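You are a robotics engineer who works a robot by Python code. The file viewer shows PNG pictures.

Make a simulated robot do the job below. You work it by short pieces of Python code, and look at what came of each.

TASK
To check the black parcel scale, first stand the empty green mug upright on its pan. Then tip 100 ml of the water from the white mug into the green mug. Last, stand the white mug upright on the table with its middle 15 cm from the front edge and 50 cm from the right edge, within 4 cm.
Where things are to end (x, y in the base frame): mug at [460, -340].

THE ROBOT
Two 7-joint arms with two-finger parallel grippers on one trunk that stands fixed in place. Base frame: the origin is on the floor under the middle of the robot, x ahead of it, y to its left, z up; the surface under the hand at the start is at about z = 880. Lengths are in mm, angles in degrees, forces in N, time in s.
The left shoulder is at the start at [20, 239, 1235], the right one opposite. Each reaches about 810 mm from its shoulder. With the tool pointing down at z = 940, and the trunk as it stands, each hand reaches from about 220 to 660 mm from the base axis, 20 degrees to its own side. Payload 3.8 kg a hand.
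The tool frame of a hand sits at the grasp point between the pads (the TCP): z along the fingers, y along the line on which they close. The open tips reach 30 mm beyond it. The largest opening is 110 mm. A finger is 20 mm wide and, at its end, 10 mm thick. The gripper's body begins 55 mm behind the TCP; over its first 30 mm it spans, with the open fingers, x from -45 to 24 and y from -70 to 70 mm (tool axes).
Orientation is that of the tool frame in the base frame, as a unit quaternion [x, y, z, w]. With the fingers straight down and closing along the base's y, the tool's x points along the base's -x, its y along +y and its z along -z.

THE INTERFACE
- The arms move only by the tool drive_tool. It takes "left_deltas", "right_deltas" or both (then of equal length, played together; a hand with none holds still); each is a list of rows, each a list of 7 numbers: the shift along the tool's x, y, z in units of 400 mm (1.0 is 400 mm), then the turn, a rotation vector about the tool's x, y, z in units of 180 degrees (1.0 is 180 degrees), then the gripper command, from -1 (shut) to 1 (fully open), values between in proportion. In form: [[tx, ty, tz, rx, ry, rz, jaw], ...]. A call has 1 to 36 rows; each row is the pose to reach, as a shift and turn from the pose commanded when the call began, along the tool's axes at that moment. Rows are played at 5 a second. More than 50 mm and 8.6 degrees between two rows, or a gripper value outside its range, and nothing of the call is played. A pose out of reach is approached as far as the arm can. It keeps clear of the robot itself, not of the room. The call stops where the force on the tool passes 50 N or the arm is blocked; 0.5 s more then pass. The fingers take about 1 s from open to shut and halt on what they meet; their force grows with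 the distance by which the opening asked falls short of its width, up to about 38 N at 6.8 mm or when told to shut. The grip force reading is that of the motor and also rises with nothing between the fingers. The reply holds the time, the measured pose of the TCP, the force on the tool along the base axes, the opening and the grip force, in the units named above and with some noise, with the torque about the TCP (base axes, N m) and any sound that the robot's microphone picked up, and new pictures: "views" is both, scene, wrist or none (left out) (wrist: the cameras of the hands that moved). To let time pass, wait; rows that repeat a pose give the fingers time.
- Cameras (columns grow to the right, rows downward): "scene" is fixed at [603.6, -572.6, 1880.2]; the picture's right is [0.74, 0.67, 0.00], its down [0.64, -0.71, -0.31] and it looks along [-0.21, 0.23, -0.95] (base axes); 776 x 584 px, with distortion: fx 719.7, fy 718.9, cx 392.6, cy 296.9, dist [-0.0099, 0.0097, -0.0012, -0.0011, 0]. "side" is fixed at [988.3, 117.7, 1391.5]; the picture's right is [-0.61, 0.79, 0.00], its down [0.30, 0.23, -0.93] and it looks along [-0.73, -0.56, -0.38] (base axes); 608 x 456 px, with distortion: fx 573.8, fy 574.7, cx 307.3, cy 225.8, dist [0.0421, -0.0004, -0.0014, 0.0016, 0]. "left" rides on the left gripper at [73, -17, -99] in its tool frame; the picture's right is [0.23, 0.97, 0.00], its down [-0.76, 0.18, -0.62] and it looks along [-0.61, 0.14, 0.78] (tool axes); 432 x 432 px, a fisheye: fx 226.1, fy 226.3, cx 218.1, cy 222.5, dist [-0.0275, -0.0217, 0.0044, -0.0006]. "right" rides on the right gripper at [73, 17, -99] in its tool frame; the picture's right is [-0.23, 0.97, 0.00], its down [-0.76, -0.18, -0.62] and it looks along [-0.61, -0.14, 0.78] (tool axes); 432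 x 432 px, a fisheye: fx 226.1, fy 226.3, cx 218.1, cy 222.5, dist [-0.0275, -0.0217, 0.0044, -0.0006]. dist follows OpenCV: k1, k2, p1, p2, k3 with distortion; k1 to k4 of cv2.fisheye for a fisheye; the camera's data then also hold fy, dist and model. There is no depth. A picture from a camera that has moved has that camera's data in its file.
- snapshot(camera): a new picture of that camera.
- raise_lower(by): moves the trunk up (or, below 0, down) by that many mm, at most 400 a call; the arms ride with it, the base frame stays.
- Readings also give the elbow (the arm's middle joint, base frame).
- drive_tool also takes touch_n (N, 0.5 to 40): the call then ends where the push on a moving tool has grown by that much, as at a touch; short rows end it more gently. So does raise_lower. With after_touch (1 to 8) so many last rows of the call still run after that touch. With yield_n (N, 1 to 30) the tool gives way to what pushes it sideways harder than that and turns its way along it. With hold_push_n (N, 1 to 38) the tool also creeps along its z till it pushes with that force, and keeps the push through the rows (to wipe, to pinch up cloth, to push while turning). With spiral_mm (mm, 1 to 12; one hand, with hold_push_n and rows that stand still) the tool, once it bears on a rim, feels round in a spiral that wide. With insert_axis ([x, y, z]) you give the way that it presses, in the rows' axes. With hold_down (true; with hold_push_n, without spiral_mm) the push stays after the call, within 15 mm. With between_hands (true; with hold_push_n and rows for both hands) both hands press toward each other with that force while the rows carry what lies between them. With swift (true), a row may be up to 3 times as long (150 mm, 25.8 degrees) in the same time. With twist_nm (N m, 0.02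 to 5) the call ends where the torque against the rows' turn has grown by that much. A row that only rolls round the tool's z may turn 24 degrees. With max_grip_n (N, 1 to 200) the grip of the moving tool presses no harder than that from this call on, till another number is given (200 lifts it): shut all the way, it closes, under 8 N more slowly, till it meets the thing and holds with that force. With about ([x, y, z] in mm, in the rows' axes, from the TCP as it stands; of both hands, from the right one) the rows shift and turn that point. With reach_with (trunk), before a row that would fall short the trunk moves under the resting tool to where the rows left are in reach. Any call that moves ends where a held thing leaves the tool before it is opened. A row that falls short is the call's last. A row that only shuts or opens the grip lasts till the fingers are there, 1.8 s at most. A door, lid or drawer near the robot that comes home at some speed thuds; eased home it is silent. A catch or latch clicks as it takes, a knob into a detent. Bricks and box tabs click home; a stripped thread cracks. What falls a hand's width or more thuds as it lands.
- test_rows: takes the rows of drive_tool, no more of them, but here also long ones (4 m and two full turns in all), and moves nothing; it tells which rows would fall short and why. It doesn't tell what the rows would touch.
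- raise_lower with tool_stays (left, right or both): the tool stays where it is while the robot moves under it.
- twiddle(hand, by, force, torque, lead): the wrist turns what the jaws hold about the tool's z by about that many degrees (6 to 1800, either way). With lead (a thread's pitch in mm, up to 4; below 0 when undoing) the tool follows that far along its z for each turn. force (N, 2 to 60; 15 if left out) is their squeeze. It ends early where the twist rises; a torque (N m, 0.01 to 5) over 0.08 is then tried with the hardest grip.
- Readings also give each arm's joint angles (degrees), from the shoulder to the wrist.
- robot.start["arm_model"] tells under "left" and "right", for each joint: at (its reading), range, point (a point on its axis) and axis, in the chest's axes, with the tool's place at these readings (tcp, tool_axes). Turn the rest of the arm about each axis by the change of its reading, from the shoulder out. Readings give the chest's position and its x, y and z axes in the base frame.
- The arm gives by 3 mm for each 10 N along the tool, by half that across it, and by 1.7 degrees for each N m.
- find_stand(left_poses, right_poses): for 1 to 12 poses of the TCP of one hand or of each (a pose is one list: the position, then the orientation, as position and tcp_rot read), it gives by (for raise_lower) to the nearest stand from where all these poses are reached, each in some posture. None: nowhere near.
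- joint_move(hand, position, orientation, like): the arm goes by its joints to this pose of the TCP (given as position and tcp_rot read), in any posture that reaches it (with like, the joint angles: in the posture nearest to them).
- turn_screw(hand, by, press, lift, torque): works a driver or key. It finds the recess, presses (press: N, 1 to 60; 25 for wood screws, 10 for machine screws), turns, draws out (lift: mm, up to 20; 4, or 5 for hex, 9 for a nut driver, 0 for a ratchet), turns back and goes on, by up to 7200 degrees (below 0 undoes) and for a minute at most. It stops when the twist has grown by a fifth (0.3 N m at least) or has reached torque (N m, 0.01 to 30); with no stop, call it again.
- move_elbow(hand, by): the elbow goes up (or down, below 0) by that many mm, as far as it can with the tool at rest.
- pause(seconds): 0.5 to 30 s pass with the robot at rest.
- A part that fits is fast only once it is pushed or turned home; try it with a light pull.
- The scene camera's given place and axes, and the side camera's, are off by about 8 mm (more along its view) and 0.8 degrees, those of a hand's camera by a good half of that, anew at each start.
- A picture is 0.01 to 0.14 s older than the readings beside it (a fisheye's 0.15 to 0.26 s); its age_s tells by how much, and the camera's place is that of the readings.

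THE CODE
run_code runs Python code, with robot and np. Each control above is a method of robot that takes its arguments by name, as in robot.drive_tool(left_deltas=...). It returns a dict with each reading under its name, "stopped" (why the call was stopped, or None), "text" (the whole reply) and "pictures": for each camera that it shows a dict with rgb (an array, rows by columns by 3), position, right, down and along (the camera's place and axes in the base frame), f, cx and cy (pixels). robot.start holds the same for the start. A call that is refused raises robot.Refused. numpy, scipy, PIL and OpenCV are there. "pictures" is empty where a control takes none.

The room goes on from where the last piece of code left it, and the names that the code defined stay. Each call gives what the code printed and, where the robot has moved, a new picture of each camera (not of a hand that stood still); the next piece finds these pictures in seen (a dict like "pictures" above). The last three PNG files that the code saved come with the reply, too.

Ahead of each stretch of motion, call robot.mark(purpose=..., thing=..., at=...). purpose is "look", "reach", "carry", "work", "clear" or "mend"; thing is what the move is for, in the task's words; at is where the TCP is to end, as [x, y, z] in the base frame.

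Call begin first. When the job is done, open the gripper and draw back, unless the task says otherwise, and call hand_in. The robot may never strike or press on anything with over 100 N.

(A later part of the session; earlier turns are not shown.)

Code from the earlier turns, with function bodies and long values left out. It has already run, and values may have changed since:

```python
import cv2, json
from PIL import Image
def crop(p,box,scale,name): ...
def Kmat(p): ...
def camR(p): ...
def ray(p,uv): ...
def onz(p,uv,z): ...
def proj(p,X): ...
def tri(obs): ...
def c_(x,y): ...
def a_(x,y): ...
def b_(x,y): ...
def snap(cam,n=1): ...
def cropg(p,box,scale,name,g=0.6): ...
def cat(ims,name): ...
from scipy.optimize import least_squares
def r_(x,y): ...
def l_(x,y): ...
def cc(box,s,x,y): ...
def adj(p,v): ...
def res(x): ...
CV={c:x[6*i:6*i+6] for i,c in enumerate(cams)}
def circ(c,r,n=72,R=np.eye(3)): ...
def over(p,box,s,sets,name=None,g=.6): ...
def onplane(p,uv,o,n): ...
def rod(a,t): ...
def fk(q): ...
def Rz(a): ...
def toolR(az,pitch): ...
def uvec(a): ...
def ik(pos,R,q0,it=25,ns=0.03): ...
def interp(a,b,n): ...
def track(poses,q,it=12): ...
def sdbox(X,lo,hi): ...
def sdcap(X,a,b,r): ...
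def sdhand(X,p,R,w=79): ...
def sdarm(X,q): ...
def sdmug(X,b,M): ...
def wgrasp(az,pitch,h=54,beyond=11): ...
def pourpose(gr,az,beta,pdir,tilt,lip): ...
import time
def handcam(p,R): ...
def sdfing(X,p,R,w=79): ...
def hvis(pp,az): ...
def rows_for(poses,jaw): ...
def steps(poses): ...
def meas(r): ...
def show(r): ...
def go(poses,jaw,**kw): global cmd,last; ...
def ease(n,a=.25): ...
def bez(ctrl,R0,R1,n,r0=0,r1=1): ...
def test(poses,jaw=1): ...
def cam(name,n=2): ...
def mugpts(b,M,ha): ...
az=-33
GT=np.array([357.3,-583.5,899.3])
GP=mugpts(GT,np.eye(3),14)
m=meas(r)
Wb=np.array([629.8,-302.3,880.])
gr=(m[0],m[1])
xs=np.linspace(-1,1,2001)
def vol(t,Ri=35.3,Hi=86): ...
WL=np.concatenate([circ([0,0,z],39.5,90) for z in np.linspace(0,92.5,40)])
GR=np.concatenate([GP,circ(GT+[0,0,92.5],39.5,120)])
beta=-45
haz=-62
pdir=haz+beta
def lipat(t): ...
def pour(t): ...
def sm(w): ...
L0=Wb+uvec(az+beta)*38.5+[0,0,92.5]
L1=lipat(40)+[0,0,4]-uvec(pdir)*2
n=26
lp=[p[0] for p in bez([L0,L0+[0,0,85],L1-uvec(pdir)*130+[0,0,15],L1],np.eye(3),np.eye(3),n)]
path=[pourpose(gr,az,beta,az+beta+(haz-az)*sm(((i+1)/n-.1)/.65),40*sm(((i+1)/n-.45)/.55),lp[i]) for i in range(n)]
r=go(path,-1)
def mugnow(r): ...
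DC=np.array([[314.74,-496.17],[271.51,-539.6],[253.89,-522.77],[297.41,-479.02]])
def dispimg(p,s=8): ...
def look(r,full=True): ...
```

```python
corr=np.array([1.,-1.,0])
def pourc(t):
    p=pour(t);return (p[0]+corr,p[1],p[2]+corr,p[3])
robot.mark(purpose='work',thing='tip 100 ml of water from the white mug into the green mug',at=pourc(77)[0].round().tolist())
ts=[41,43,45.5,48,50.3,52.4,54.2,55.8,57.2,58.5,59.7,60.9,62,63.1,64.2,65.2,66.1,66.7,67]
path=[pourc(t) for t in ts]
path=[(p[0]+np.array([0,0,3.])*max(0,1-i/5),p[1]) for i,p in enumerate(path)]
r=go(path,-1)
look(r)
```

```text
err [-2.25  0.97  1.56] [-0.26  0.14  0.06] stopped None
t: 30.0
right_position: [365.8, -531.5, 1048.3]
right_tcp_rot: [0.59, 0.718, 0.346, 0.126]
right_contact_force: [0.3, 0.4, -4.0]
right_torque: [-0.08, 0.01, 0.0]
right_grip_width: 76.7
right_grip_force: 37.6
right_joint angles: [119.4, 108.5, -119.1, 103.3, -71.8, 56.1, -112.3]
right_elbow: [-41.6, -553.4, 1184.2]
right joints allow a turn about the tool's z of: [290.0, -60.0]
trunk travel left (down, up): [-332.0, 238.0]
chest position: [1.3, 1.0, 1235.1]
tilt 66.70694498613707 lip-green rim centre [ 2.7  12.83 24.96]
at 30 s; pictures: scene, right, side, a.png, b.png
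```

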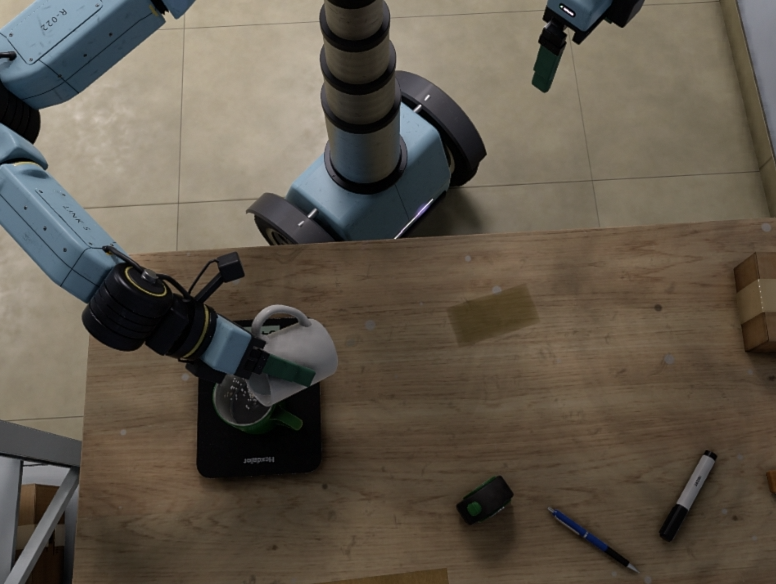

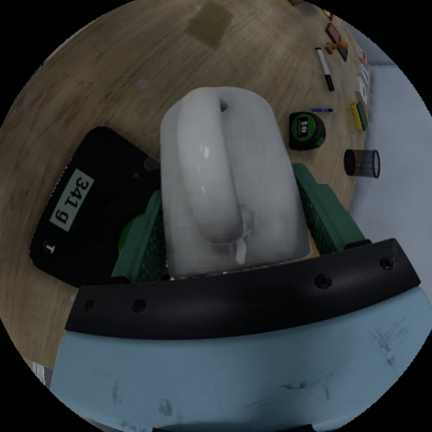

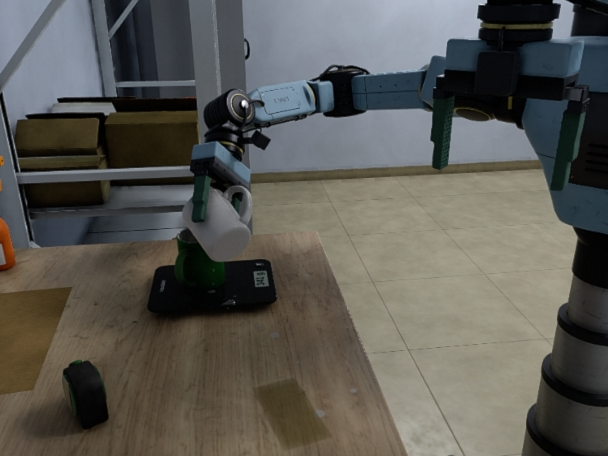

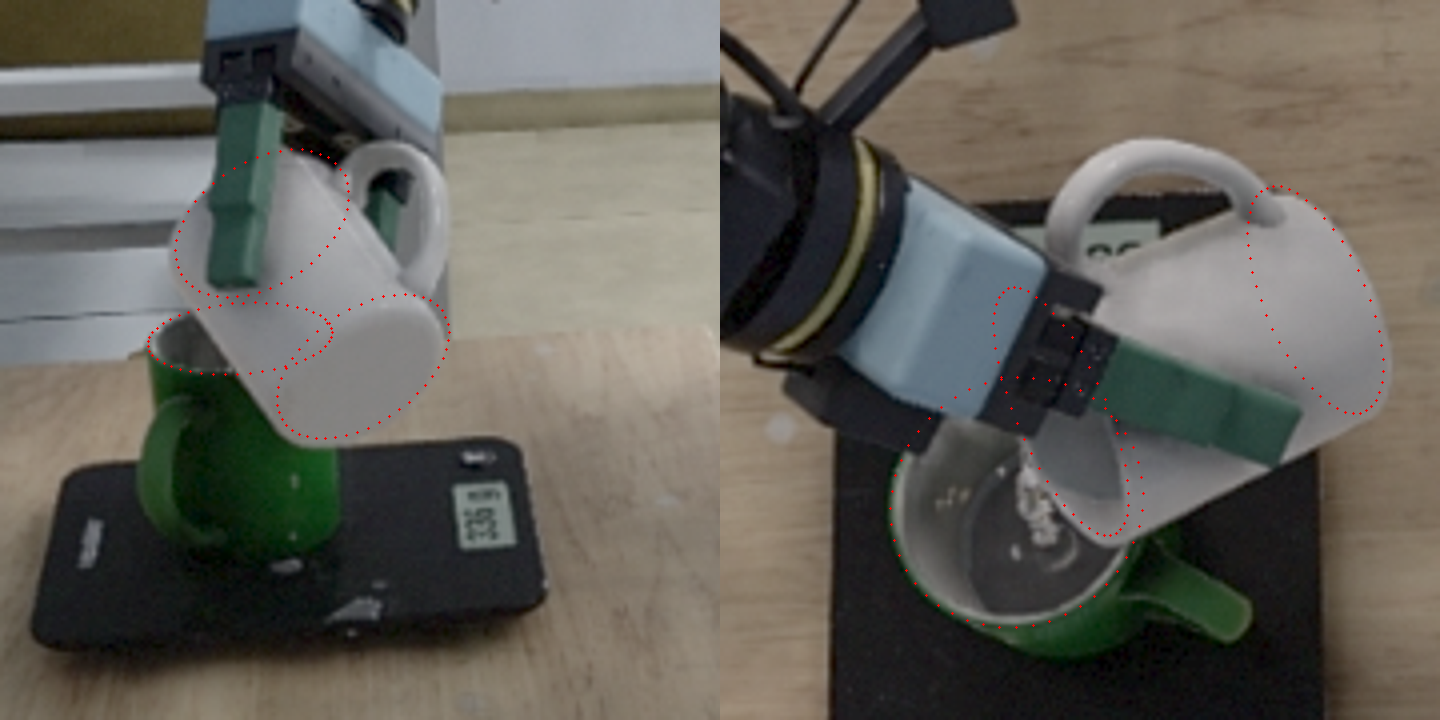

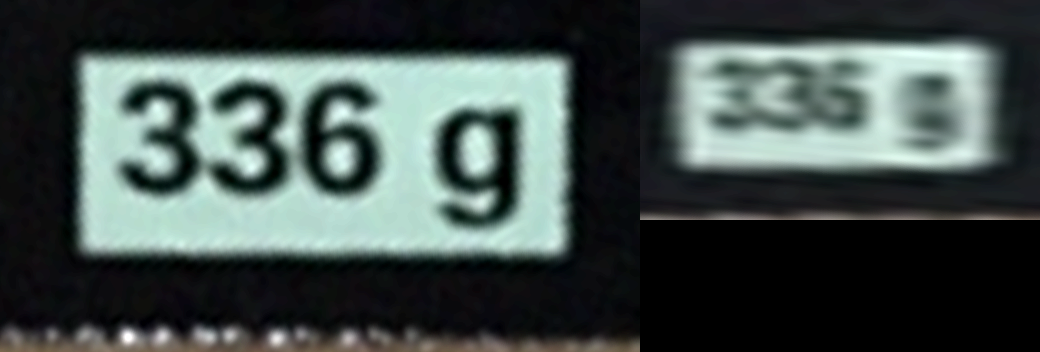

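```python
sv={k:adj(seen[k],CV[k]) for k in ('side','right','scene')}
cropg(sv['side'],(165,215,285,320),8,'a.png',.5)
cropg(sv['right'],(60,120,190,270),6,'b.png',.45)
cropg(sv['scene'],(200,350,320,450),8,'c.png',.5)
X=onz(sv['side'],[(211.3,291.3),(229,302),(234.3,295.5),(227.5,307.5)],899)-GT
print(np.c_[X@uvec(pdir),X@uvec(pdir+90)])
```

```text
[[ -42.13    5.56]
 [ -92.8    -1.47]
 [ -78.56  -19.62]
 [-107.28    9.3 ]]
at 30 s; pictures: a.png, b.png, c.png
```

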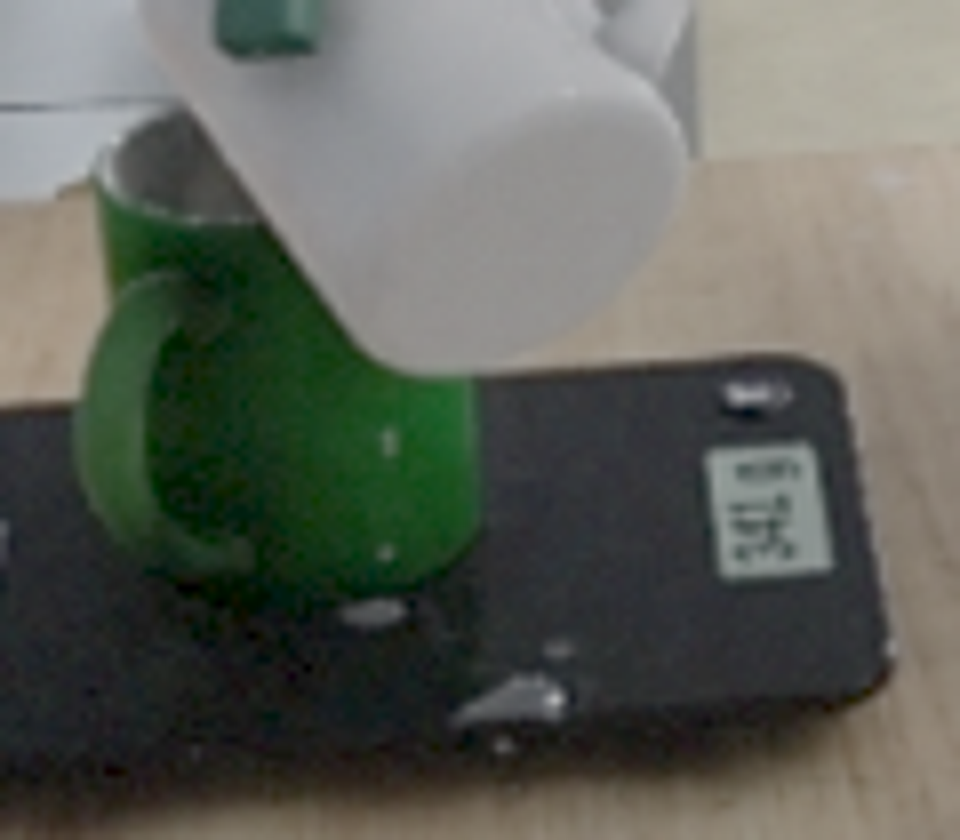

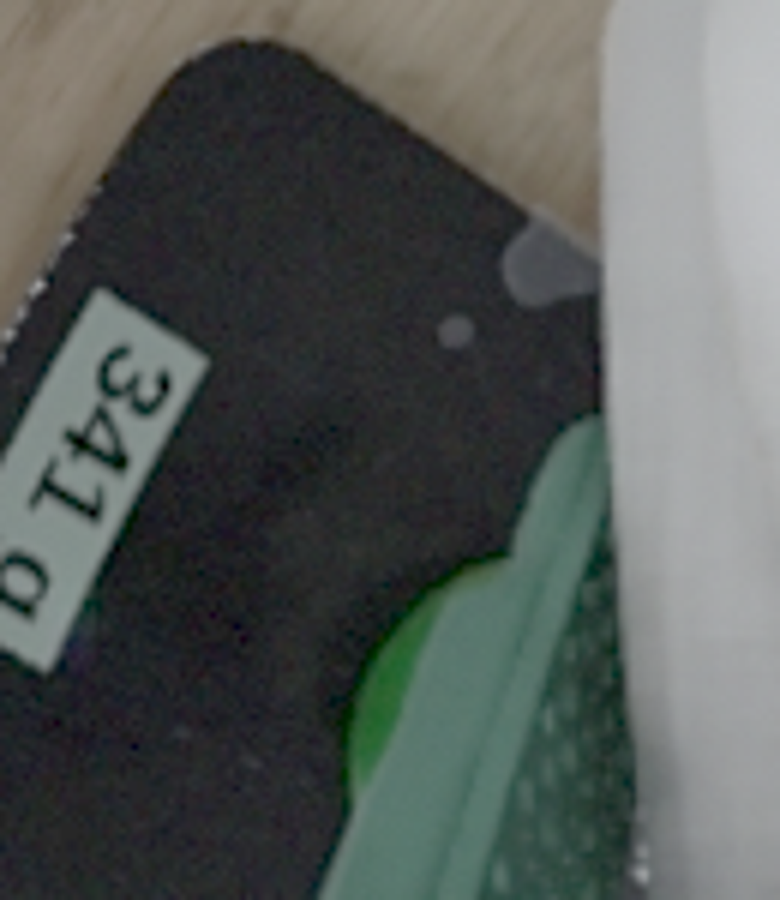

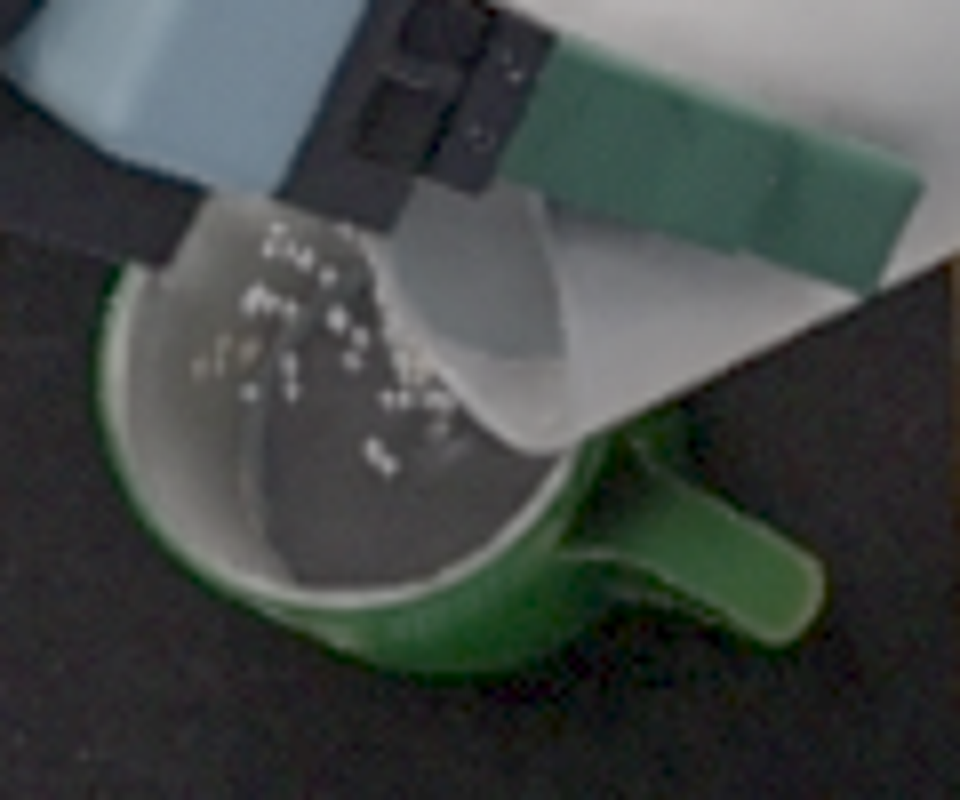

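```python
def lipat(t):
    d=np.interp(t,[40,60,67,75,90],[-5,-5,-5,-4,-2]);h=np.interp(t,[40,50,60,67,70,75,80,90],[64,48,36,29,27,23,20,17])
    return GT+[0,0,92.5+h]-uvec(pdir)*d
ts=[67.5,68.3,69.3,70.3,71.3,72.2,72.8,73]
path=[pourc(t)[:2] for t in ts]
path[0]=(path[0][0]-uvec(pdir)*9,path[0][1]);path[1]=(path[1][0]-uvec(pdir)*2,path[1][1])
r=go(path,-1,views='wrist')
log=[(r['t'],r['pictures']['right'])]
for i in range(3):
    robot.pause(seconds=0.6);q_=robot.snapshot(camera='right');log.append((q_['t'],q_['pictures']['right']))
print([l[0] for l in log])
cat([dispimg(adj(l[1],CV['right']),4) for l in log],'c.png')
look(r)
```

```text
err [-0.49  2.42  1.76] [-0.43  0.02  0.02] stopped None
t: 36.1
right_position: [361.3, -550.5, 1053.8]
right_tcp_rot: [0.59, 0.698, 0.39, 0.109]
right_contact_force: [0.3, -0.1, -4.1]
right_torque: [-0.07, 0.02, -0.01]
right_grip_width: 76.7
right_grip_force: 37.6
right_joint angles: [123.8, 110.0, -121.2, 97.2, -64.1, 59.7, -119.1]
right_elbow: [-43.4, -550.3, 1173.1]
right joints allow a turn about the tool's z of: [300.0, -50.0]
trunk travel left (down, up): [-332.0, 238.0]
chest position: [1.3, 1.1, 1235.0]
Traceback (most recent call last):
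  File "code25", line 11, in <module>
    robot.pause(seconds=0.6);q_=robot.snapshot(camera='right');log.append((q_['t'],q_['pictures']['right']))
                                                                           ~~^^^^^
KeyError: 't'
at 37 s; pictures: scene, right, side
```

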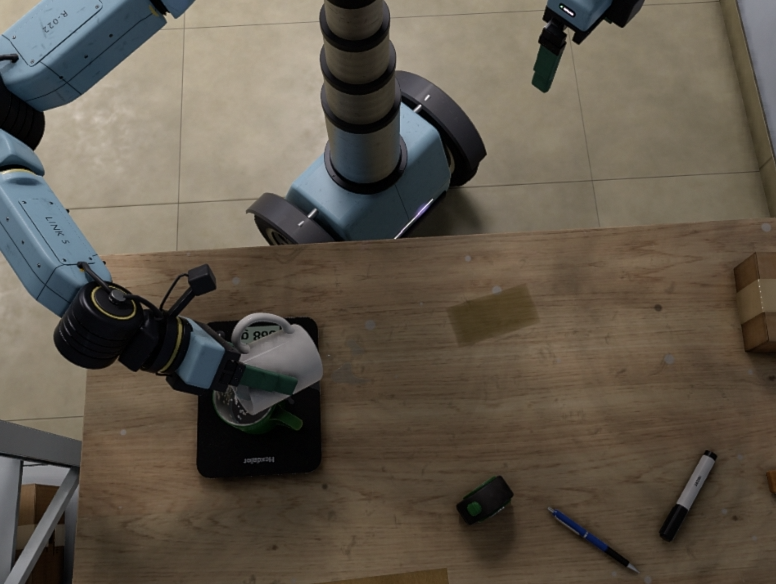

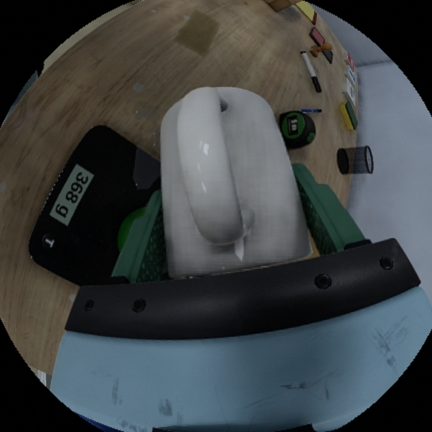

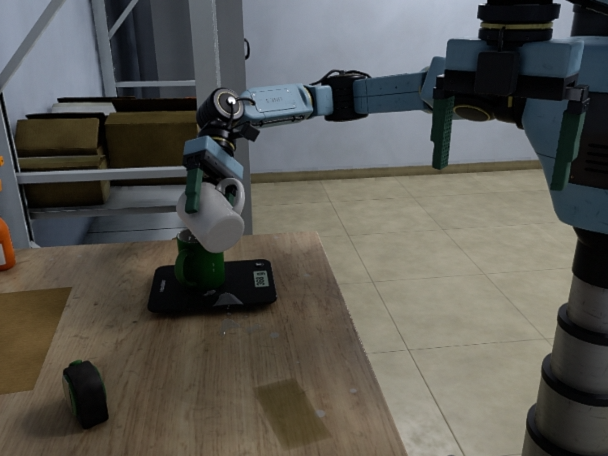

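```python
sv={k:adj(seen[k],CV[k]) for k in ('side','right','scene')}
cropg(sv['side'],(165,215,295,345),7,'a.png',.5)
cat([cropg(log[0][1],(50,60,190,270),4.5,None,.45),cropg(sv['right'],(50,60,190,270),4.5,None,.45)],'b.png')
cropg(sv['scene'],(200,300,400,450),6,'c.png',.5)
```

```text
at 37 s; pictures: a.png, b.png, c.png
```

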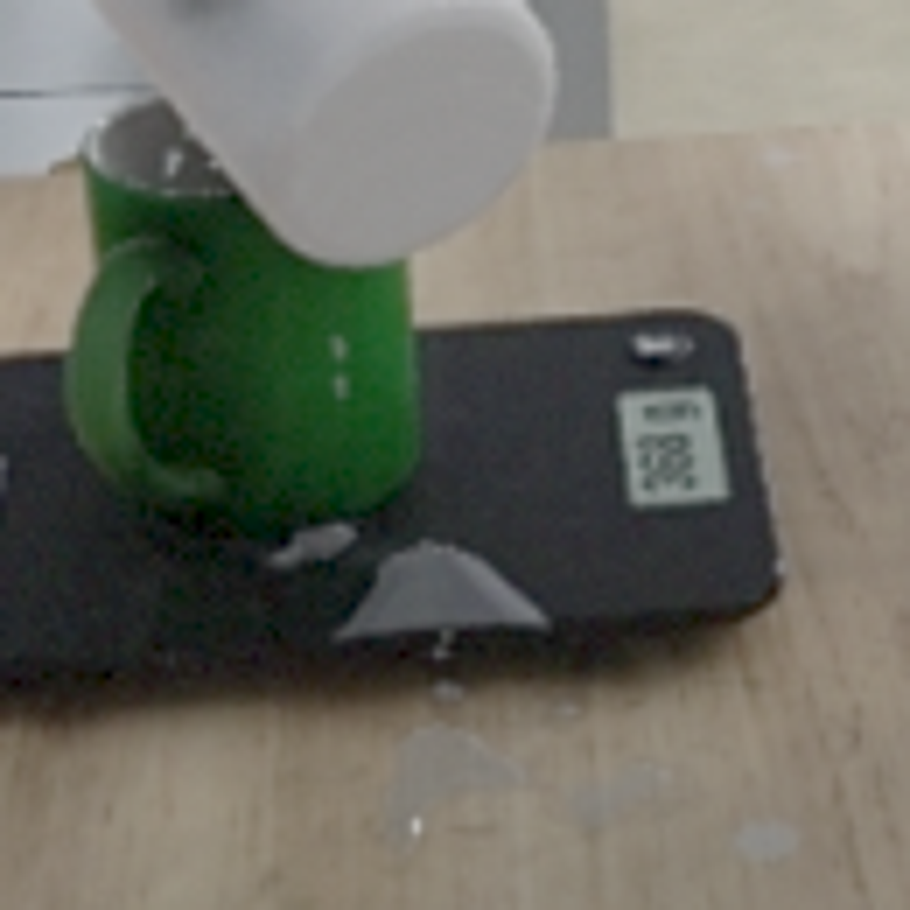

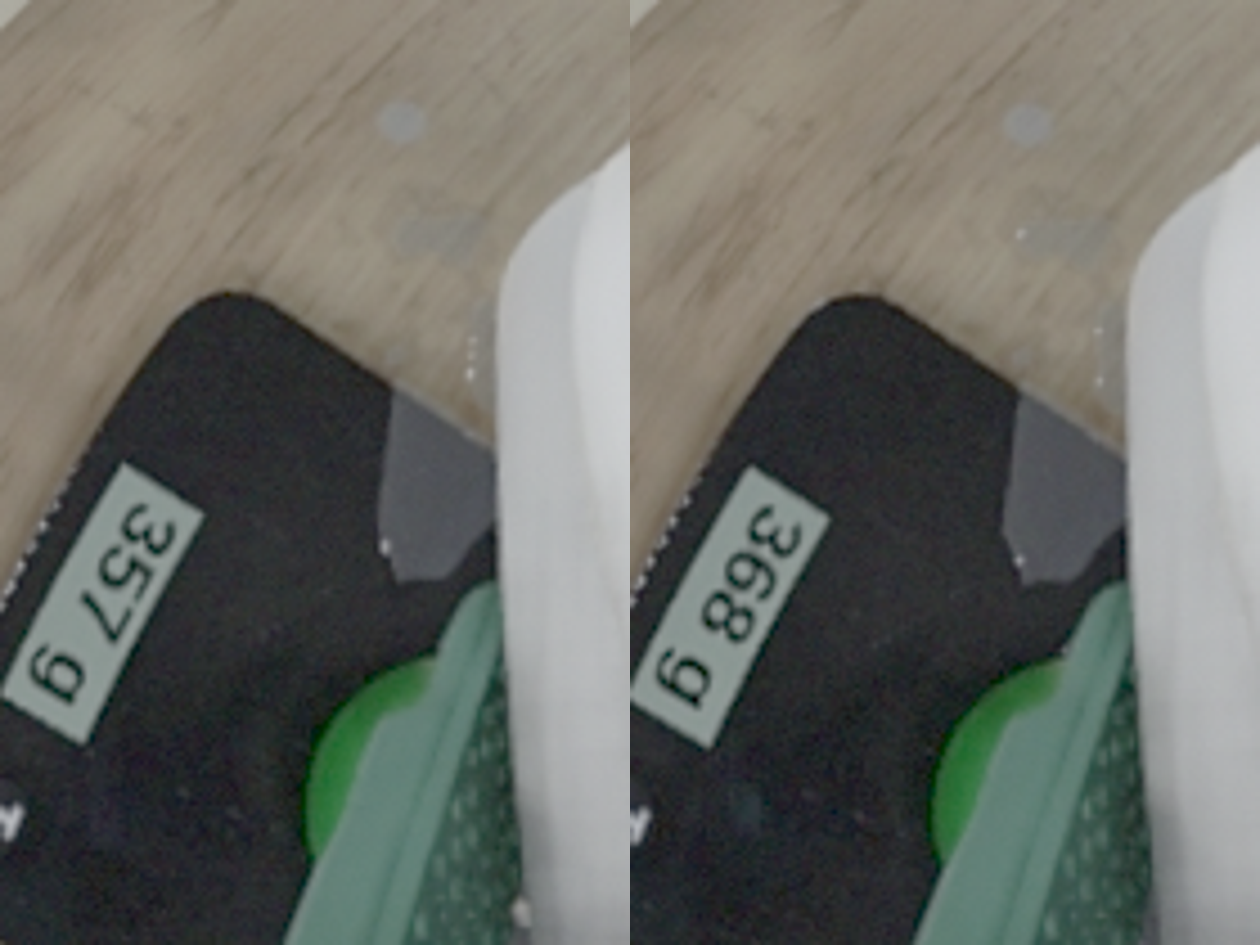

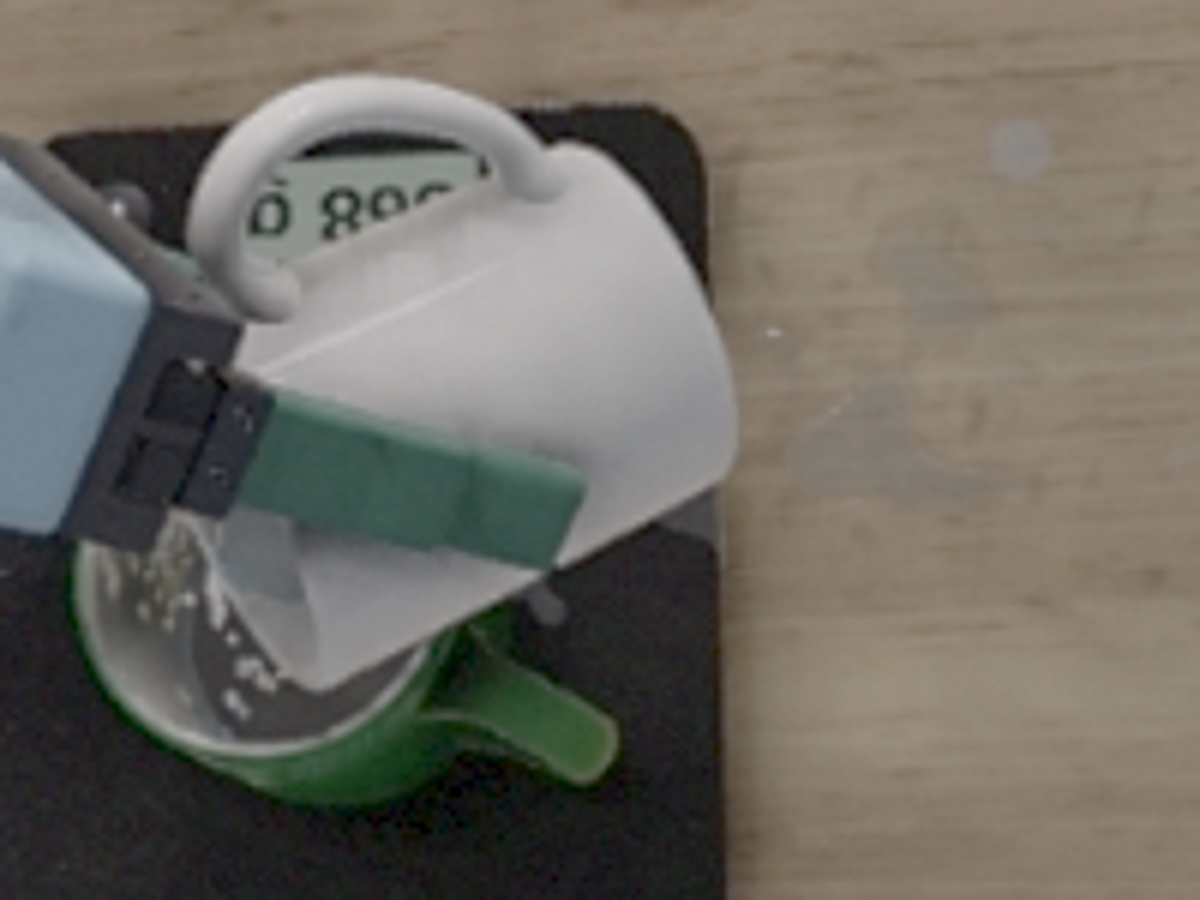

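```python
path=[pourc(t)[:2] for t in (70.5,69)]
r=go(path,-1,views='wrist')
h=cam('right',1);s_=cam('side',1);c_2=cam('scene',1)
cropg(s_,(165,215,295,345),7,'a.png',.5)
cropg(h,(40,60,190,290),4.5,'b.png',.45)
cropg(c_2,(200,300,400,450),6,'c.png',.5)
```

```text
err [-0.05  1.7   1.35] [-0.08 -0.19  0.05] stopped None
t: 41.7
right_position: [362.3, -549.4, 1053.9]
right_tcp_rot: [0.59, 0.711, 0.364, 0.121]
right_contact_force: [-0.6, 1.1, -3.9]
right_torque: [-0.07, 0.01, -0.01]
right_grip_width: 76.7
right_grip_force: 37.4
right_joint angles: [122.2, 109.7, -119.4, 99.3, -68.3, 59.4, -116.6]
right_elbow: [-45.6, -551.1, 1177.2]
right joints allow a turn about the tool's z of: [300.0, -60.0]
trunk travel left (down, up): [-332.0, 238.0]
chest position: [1.4, 1.1, 1235.0]
at 42 s; pictures: scene, right, side, a.png, b.png, c.png
```

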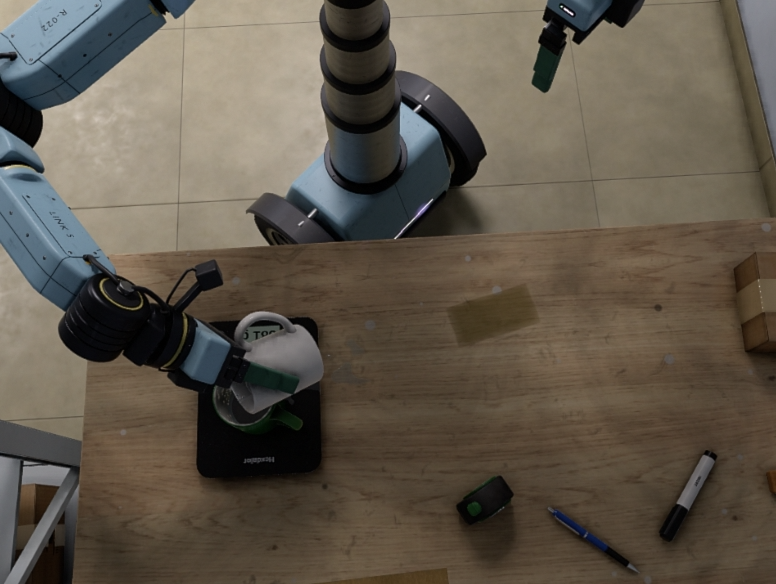

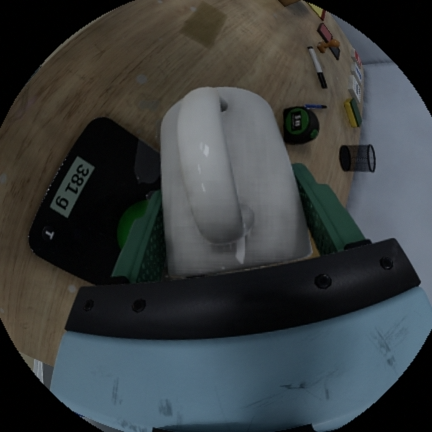

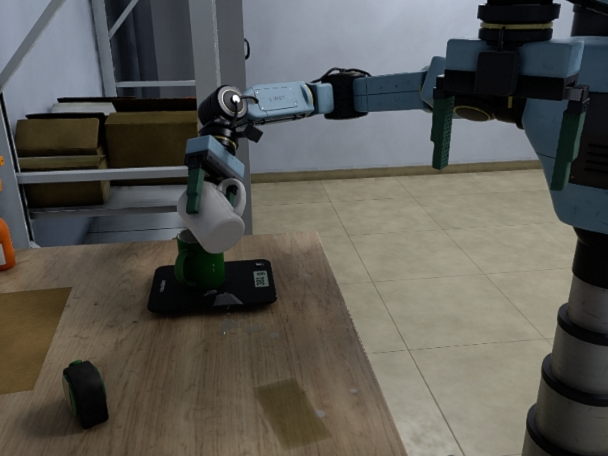

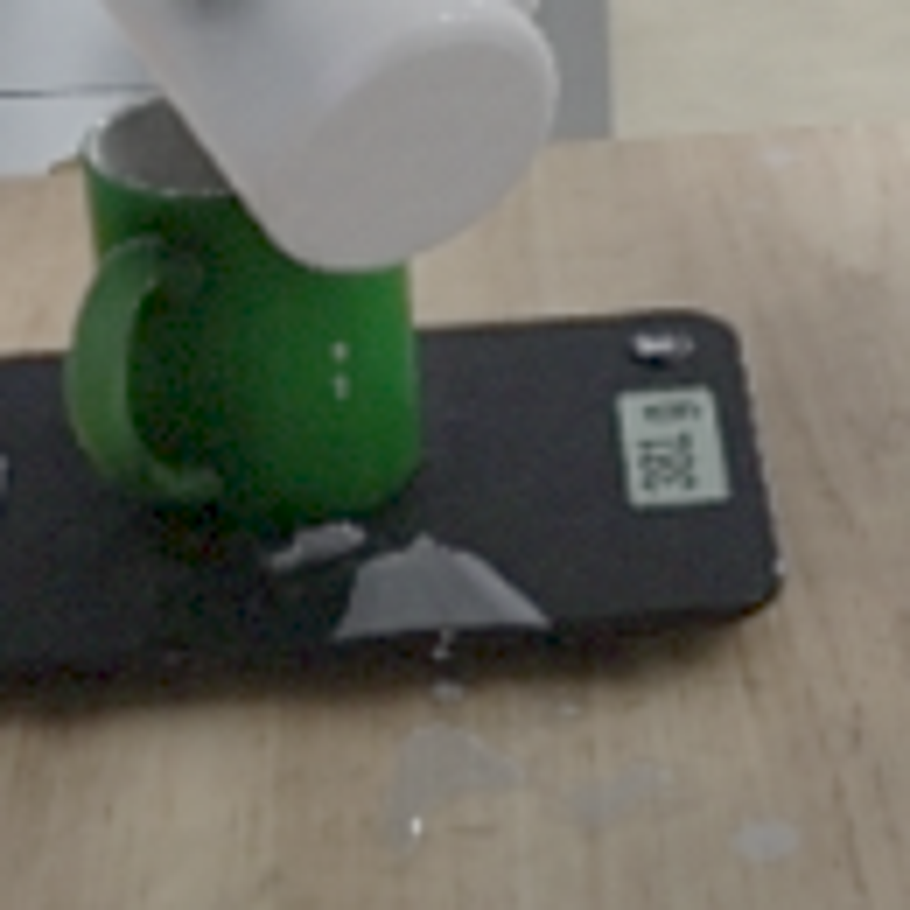

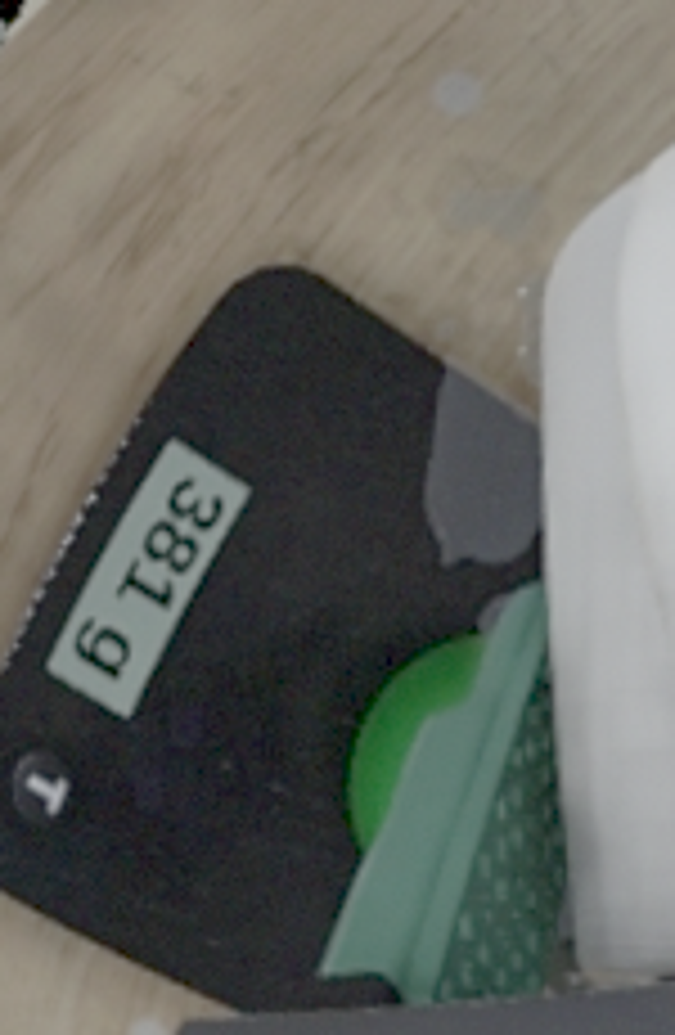

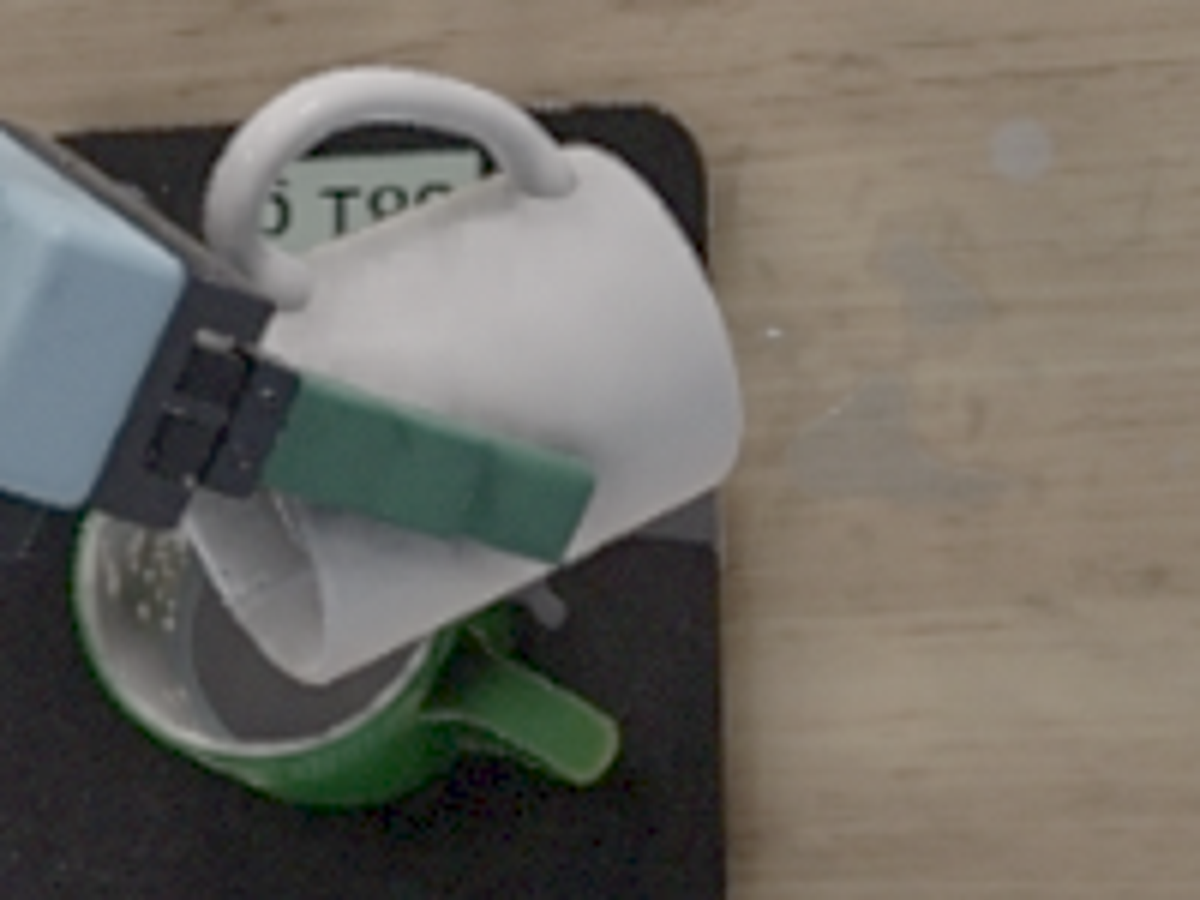

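```python
xs2=np.linspace(-1,1,201)
def volh(t,h,Ri=35.3,Hi=86):
    x=xs2*Ri;th=np.radians(t);hh=np.clip(Hi+h/np.cos(th)-(Ri-x)*np.tan(th),0,Hi);return np.sum(hh*2*np.sqrt(Ri**2-x**2+1e-9))*(x[1]-x[0])/1000
TG=np.arange(30,89,.25);HG=np.linspace(0,16,33);VT=np.array([[volh(t,h) for h in HG] for t in TG])
def sim(tk,ak,V,k,ex,h0=0,dt=.02):
    T=np.arange(tk[0],tk[-1],dt);out=[];qs=[];P_=0
    for t in T:
        a=np.interp(t,tk,ak);f=(a-30)/.25;i=int(f);row=VT[i]+(VT[i+1]-VT[i])*(f-i)
        h=max(np.interp(V,row,HG)-h0,0);q=k*9*(h/3)**ex;V-=q*dt;P_+=q*dt;out.append(P_);qs.append(q)
    return T,np.array(out),np.array(qs)
ts1=[40,41,43,45.5,48,50.3,52.4,54.2,55.8,57.2,58.5,59.7,60.9,62,63.1,64.2,65.2,66.1,66.7,67]
ts2=[67,67.5,68.3,69.3,70.3,71.3,72.2,72.8,73]
tk=np.r_[29.85-.2*np.arange(len(ts1))[::-1],35.95-.2*np.arange(len(ts2))[::-1],41.1,41.3,41.5,45]
ak=np.r_[ts1,ts2,73,70.5,69,69]-.3
profs={'A':[73,77,79.5,80.5,80.5,80.5,80.5,80.5,80.5,78,73,67,60],
       'B':[73,77,80,81.5,82,82,81.5,78,73,67,60],
       'C':[73,77,79,79.5]+[79.5]*8+[77.5,73,67,60]}
for ex,h0 in [(2,0),(1.5,0),(2,1),(2.5,0),(1.5,1.5)]:
    def f(v):
        T,o,q=sim(tk,ak,v[0],v[1],ex,h0)
        return np.r_[np.interp(np.array([30.1,30.5,36.1,36.95,44])-v[2],T,o)-[36+.5,41+.5,57+2,68+2,81+2],(v[2]-.4)/.3]
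    so=least_squares(f,[135,.56,.4],diff_step=1e-2);v=so.x
    T,o,q=sim(tk,ak,v[0],v[1],ex,h0);Vn=v[0]-o[-1]
    print(ex,h0,v,so.fun,round(Vn,1),{n:round(sim(.2*np.arange(len(p)+1),np.r_[69,p]-.3,Vn,v[1],ex,h0)[1][-1],1) for n,p in profs.items()})
for t in (82,78,73,67,60,52,45):
    pp=pourc(t);print(t,round(min(sdmug(pp[2]+WL@pp[3].T,GT,np.eye(3)).min(),sdmug(GR,*pp[2:]).min()),1),round(sdhand(GR,*pp[:2]).min(),1))
```

```text
2 0 [129.44   2.65   0.61] [-3.65 -0.7   4.07  3.88 -3.68  0.68] 50.1 {'A': np.float64(25.6), 'B': np.float64(28.2), 'C': np.float64(23.3)}
1.5 0 [127.86   3.09   0.61] [-3.82 -0.57  4.29  4.27 -4.23  0.7 ] 49.1 {'A': np.float64(26.0), 'B': np.float64(28.4), 'C': np.float64(23.6)}
2 1 [134.17   2.86   0.59] [-3.74 -0.93  4.23  4.   -3.65  0.63] 54.8 {'A': np.float64(26.4), 'B': np.float64(29.2), 'C': np.float64(24.1)}
2.5 0 [131.1    2.11   0.61] [-3.55 -0.8   3.96  3.7  -3.38  0.68] 51.5 {'A': np.float64(25.5), 'B': np.float64(28.3), 'C': np.float64(23.2)}
1.5 1.5 [135.04   3.39   0.59] [-4.01 -0.89  4.44  4.46 -4.15  0.63] 56.2 {'A': np.float64(27.3), 'B': np.float64(30.0), 'C': np.float64(24.8)}
82 12.2 1.7
78 10.6 0.0
73 9.5 0.3
67 8.1 1.7
60 7.6 5.1
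52 7.1 10.5
45 6.7 17.0
at 42 s; pictures: none, as the robot has not moved
```

```python
from scipy.signal import lfilter
tk=np.r_[29.9-.2*np.arange(len(ts1))[::-1],36.05-.2*np.arange(len(ts2))[::-1],41.2,41.4,41.6,45]
profs={'A':[73,77,79.3,80]+[80]*5+[78,73,67,60],
       'C':[73,77,78.7,79]+[79]*8+[77,73,67,60],
       'D':[73,77,79,79.5]+[79.5]*6+[77.5,73,67,60],
       'E':[73,77,78.3,78.5]+[78.5]*12+[77,73,67,60]}
for ex,h0 in [(2,0),(1.5,0.5)]:
  for Sp in (1,4,8,12):
    def f(v):
        T,o,q=sim(tk,ak,v[0],v[1],ex,h0);a=.02/max(v[2],.02);o=lfilter([a],[1,a-1],o)
        return np.r_[np.interp(np.array([30.05,30.3,36.1,36.9,44])-.15,T,o)-[36+.15*Sp,41+.15*Sp,57+.9*Sp,68+.9*Sp,81+Sp],(v[2]-.35)/.3]
    so=least_squares(f,[135,.7,.4],diff_step=1e-2);v=so.x
    T,o,q=sim(tk,ak,v[0],v[1],ex,h0);Vn=v[0]-o[-1]
    print(ex,Sp,v,so.fun,round(Vn,1),{n:float(round(sim(.2*np.arange(len(p)+1),np.r_[69,p]-.3,Vn,v[1],ex,h0)[1][-1],1)) for n,p in profs.items()})
def lipat(t):
    d=np.interp(t,[40,60,67,75,90],[-4,-4,-4,-3,-1]);h=np.interp(t,[40,50,60,67,70,75,80,90],[64,48,38,33,31,29,27,24])
    return GT+[0,0,92.5+h]-uvec(pdir)*d
for t in (80,78,73,67,60):
    pp=pourc(t);print(t,round(sdmug(GR,*pp[2:]).min(),1),round(sdhand(GR,*pp[:2]).min(),1))
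dispimg(cam('right',1)).save('a.png')
```

```text
2 1 [128.12   2.8    0.29] [-2.66 -3.1   5.91  3.66 -3.93 -0.2 ] 50.1 {'A': 24.0, 'C': 21.6, 'D': 22.8, 'E': 20.6}
2 4 [131.58   2.28   0.32] [-2.2  -2.39  5.08  3.13 -3.75 -0.12] 50.3 {'A': 23.6, 'C': 21.4, 'D': 22.4, 'E': 20.5}
2 8 [136.36   1.76   0.35] [-1.72 -1.62  4.18  2.43 -3.41  0.01] 50.8 {'A': 23.0, 'C': 21.0, 'D': 21.9, 'E': 20.3}
2 12 [141.26   1.4    0.4 ] [-1.37 -1.    3.49  1.75 -3.    0.16] 51.3 {'A': 22.4, 'C': 20.7, 'D': 21.4, 'E': 20.1}
1.5 1 [128.9    3.76   0.34] [-2.88 -3.09  6.04  4.17 -4.42 -0.04] 51.3 {'A': 25.2, 'C': 22.5, 'D': 23.8, 'E': 21.2}
1.5 4 [132.19   3.17   0.36] [-2.45 -2.43  5.25  3.66 -4.22  0.04] 51.4 {'A': 24.8, 'C': 22.3, 'D': 23.5, 'E': 21.1}
1.5 8 [136.67   2.6    0.4 ] [-1.98 -1.7   4.38  2.97 -3.88  0.18] 51.6 {'A': 24.2, 'C': 22.0, 'D': 23.0, 'E': 20.9}
1.5 12 [141.23   2.17   0.44] [-1.62 -1.11  3.73  2.29 -3.5   0.32] 51.7 {'A': 23.6, 'C': 21.6, 'D': 22.5, 'E': 20.8}
80 18.2 6.6
78 17.3 6.0
73 14.8 5.0
67 12.1 5.5
60 9.8 7.0
at 42 s; pictures: a.png
```

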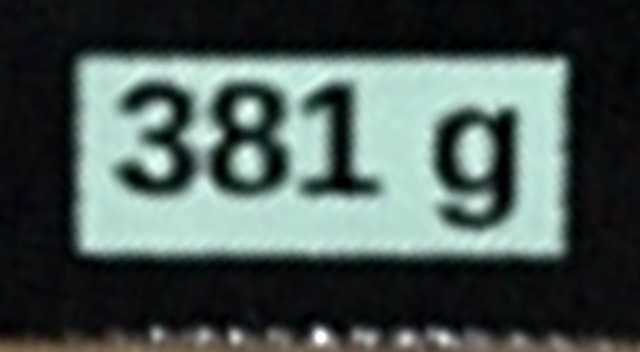

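```python
ts=[72.5,76.5,78.8,79.3]+[79.3]*6+[77,72.5,67,62,60]
path=[pourc(t)[:2] for t in ts]
path[-2]=(path[-2][0]-uvec(pdir)*2,path[-2][1]);path[-1]=(path[-1][0]-uvec(pdir)*4,path[-1][1])
r=go(path,-1)
time.sleep(0.8)
h=cam('right',1);s_=cam('side',1);c_2=cam('scene',1)
cropg(s_,(165,215,295,345),7,'a.png',.5)
cropg(h,(40,60,190,290),4.5,'b.png',.45)
cropg(c_2,(200,300,400,450),6,'c.png',.5)
```

```text
err [-1.12  2.46  0.65] [-0.08  0.13 -0.09] stopped None
t: 45.5
right_position: [364.0, -539.6, 1057.2]
right_tcp_rot: [0.589, 0.738, 0.294, 0.147]
right_contact_force: [-0.2, -0.6, -3.6]
right_torque: [-0.09, 0.02, 0.01]
right_grip_width: 76.7
right_grip_force: 37.5
right_joint angles: [119.0, 108.1, -115.6, 105.1, -79.5, 60.2, -108.5]
right_elbow: [-39.0, -552.4, 1189.3]
right joints allow a turn about the tool's z of: [280.0, -60.0]
trunk travel left (down, up): [-332.0, 238.0]
chest position: [1.3, -0.0, 1236.1]
at 46 s; pictures: scene, right, side, a.png, b.png, c.png
```

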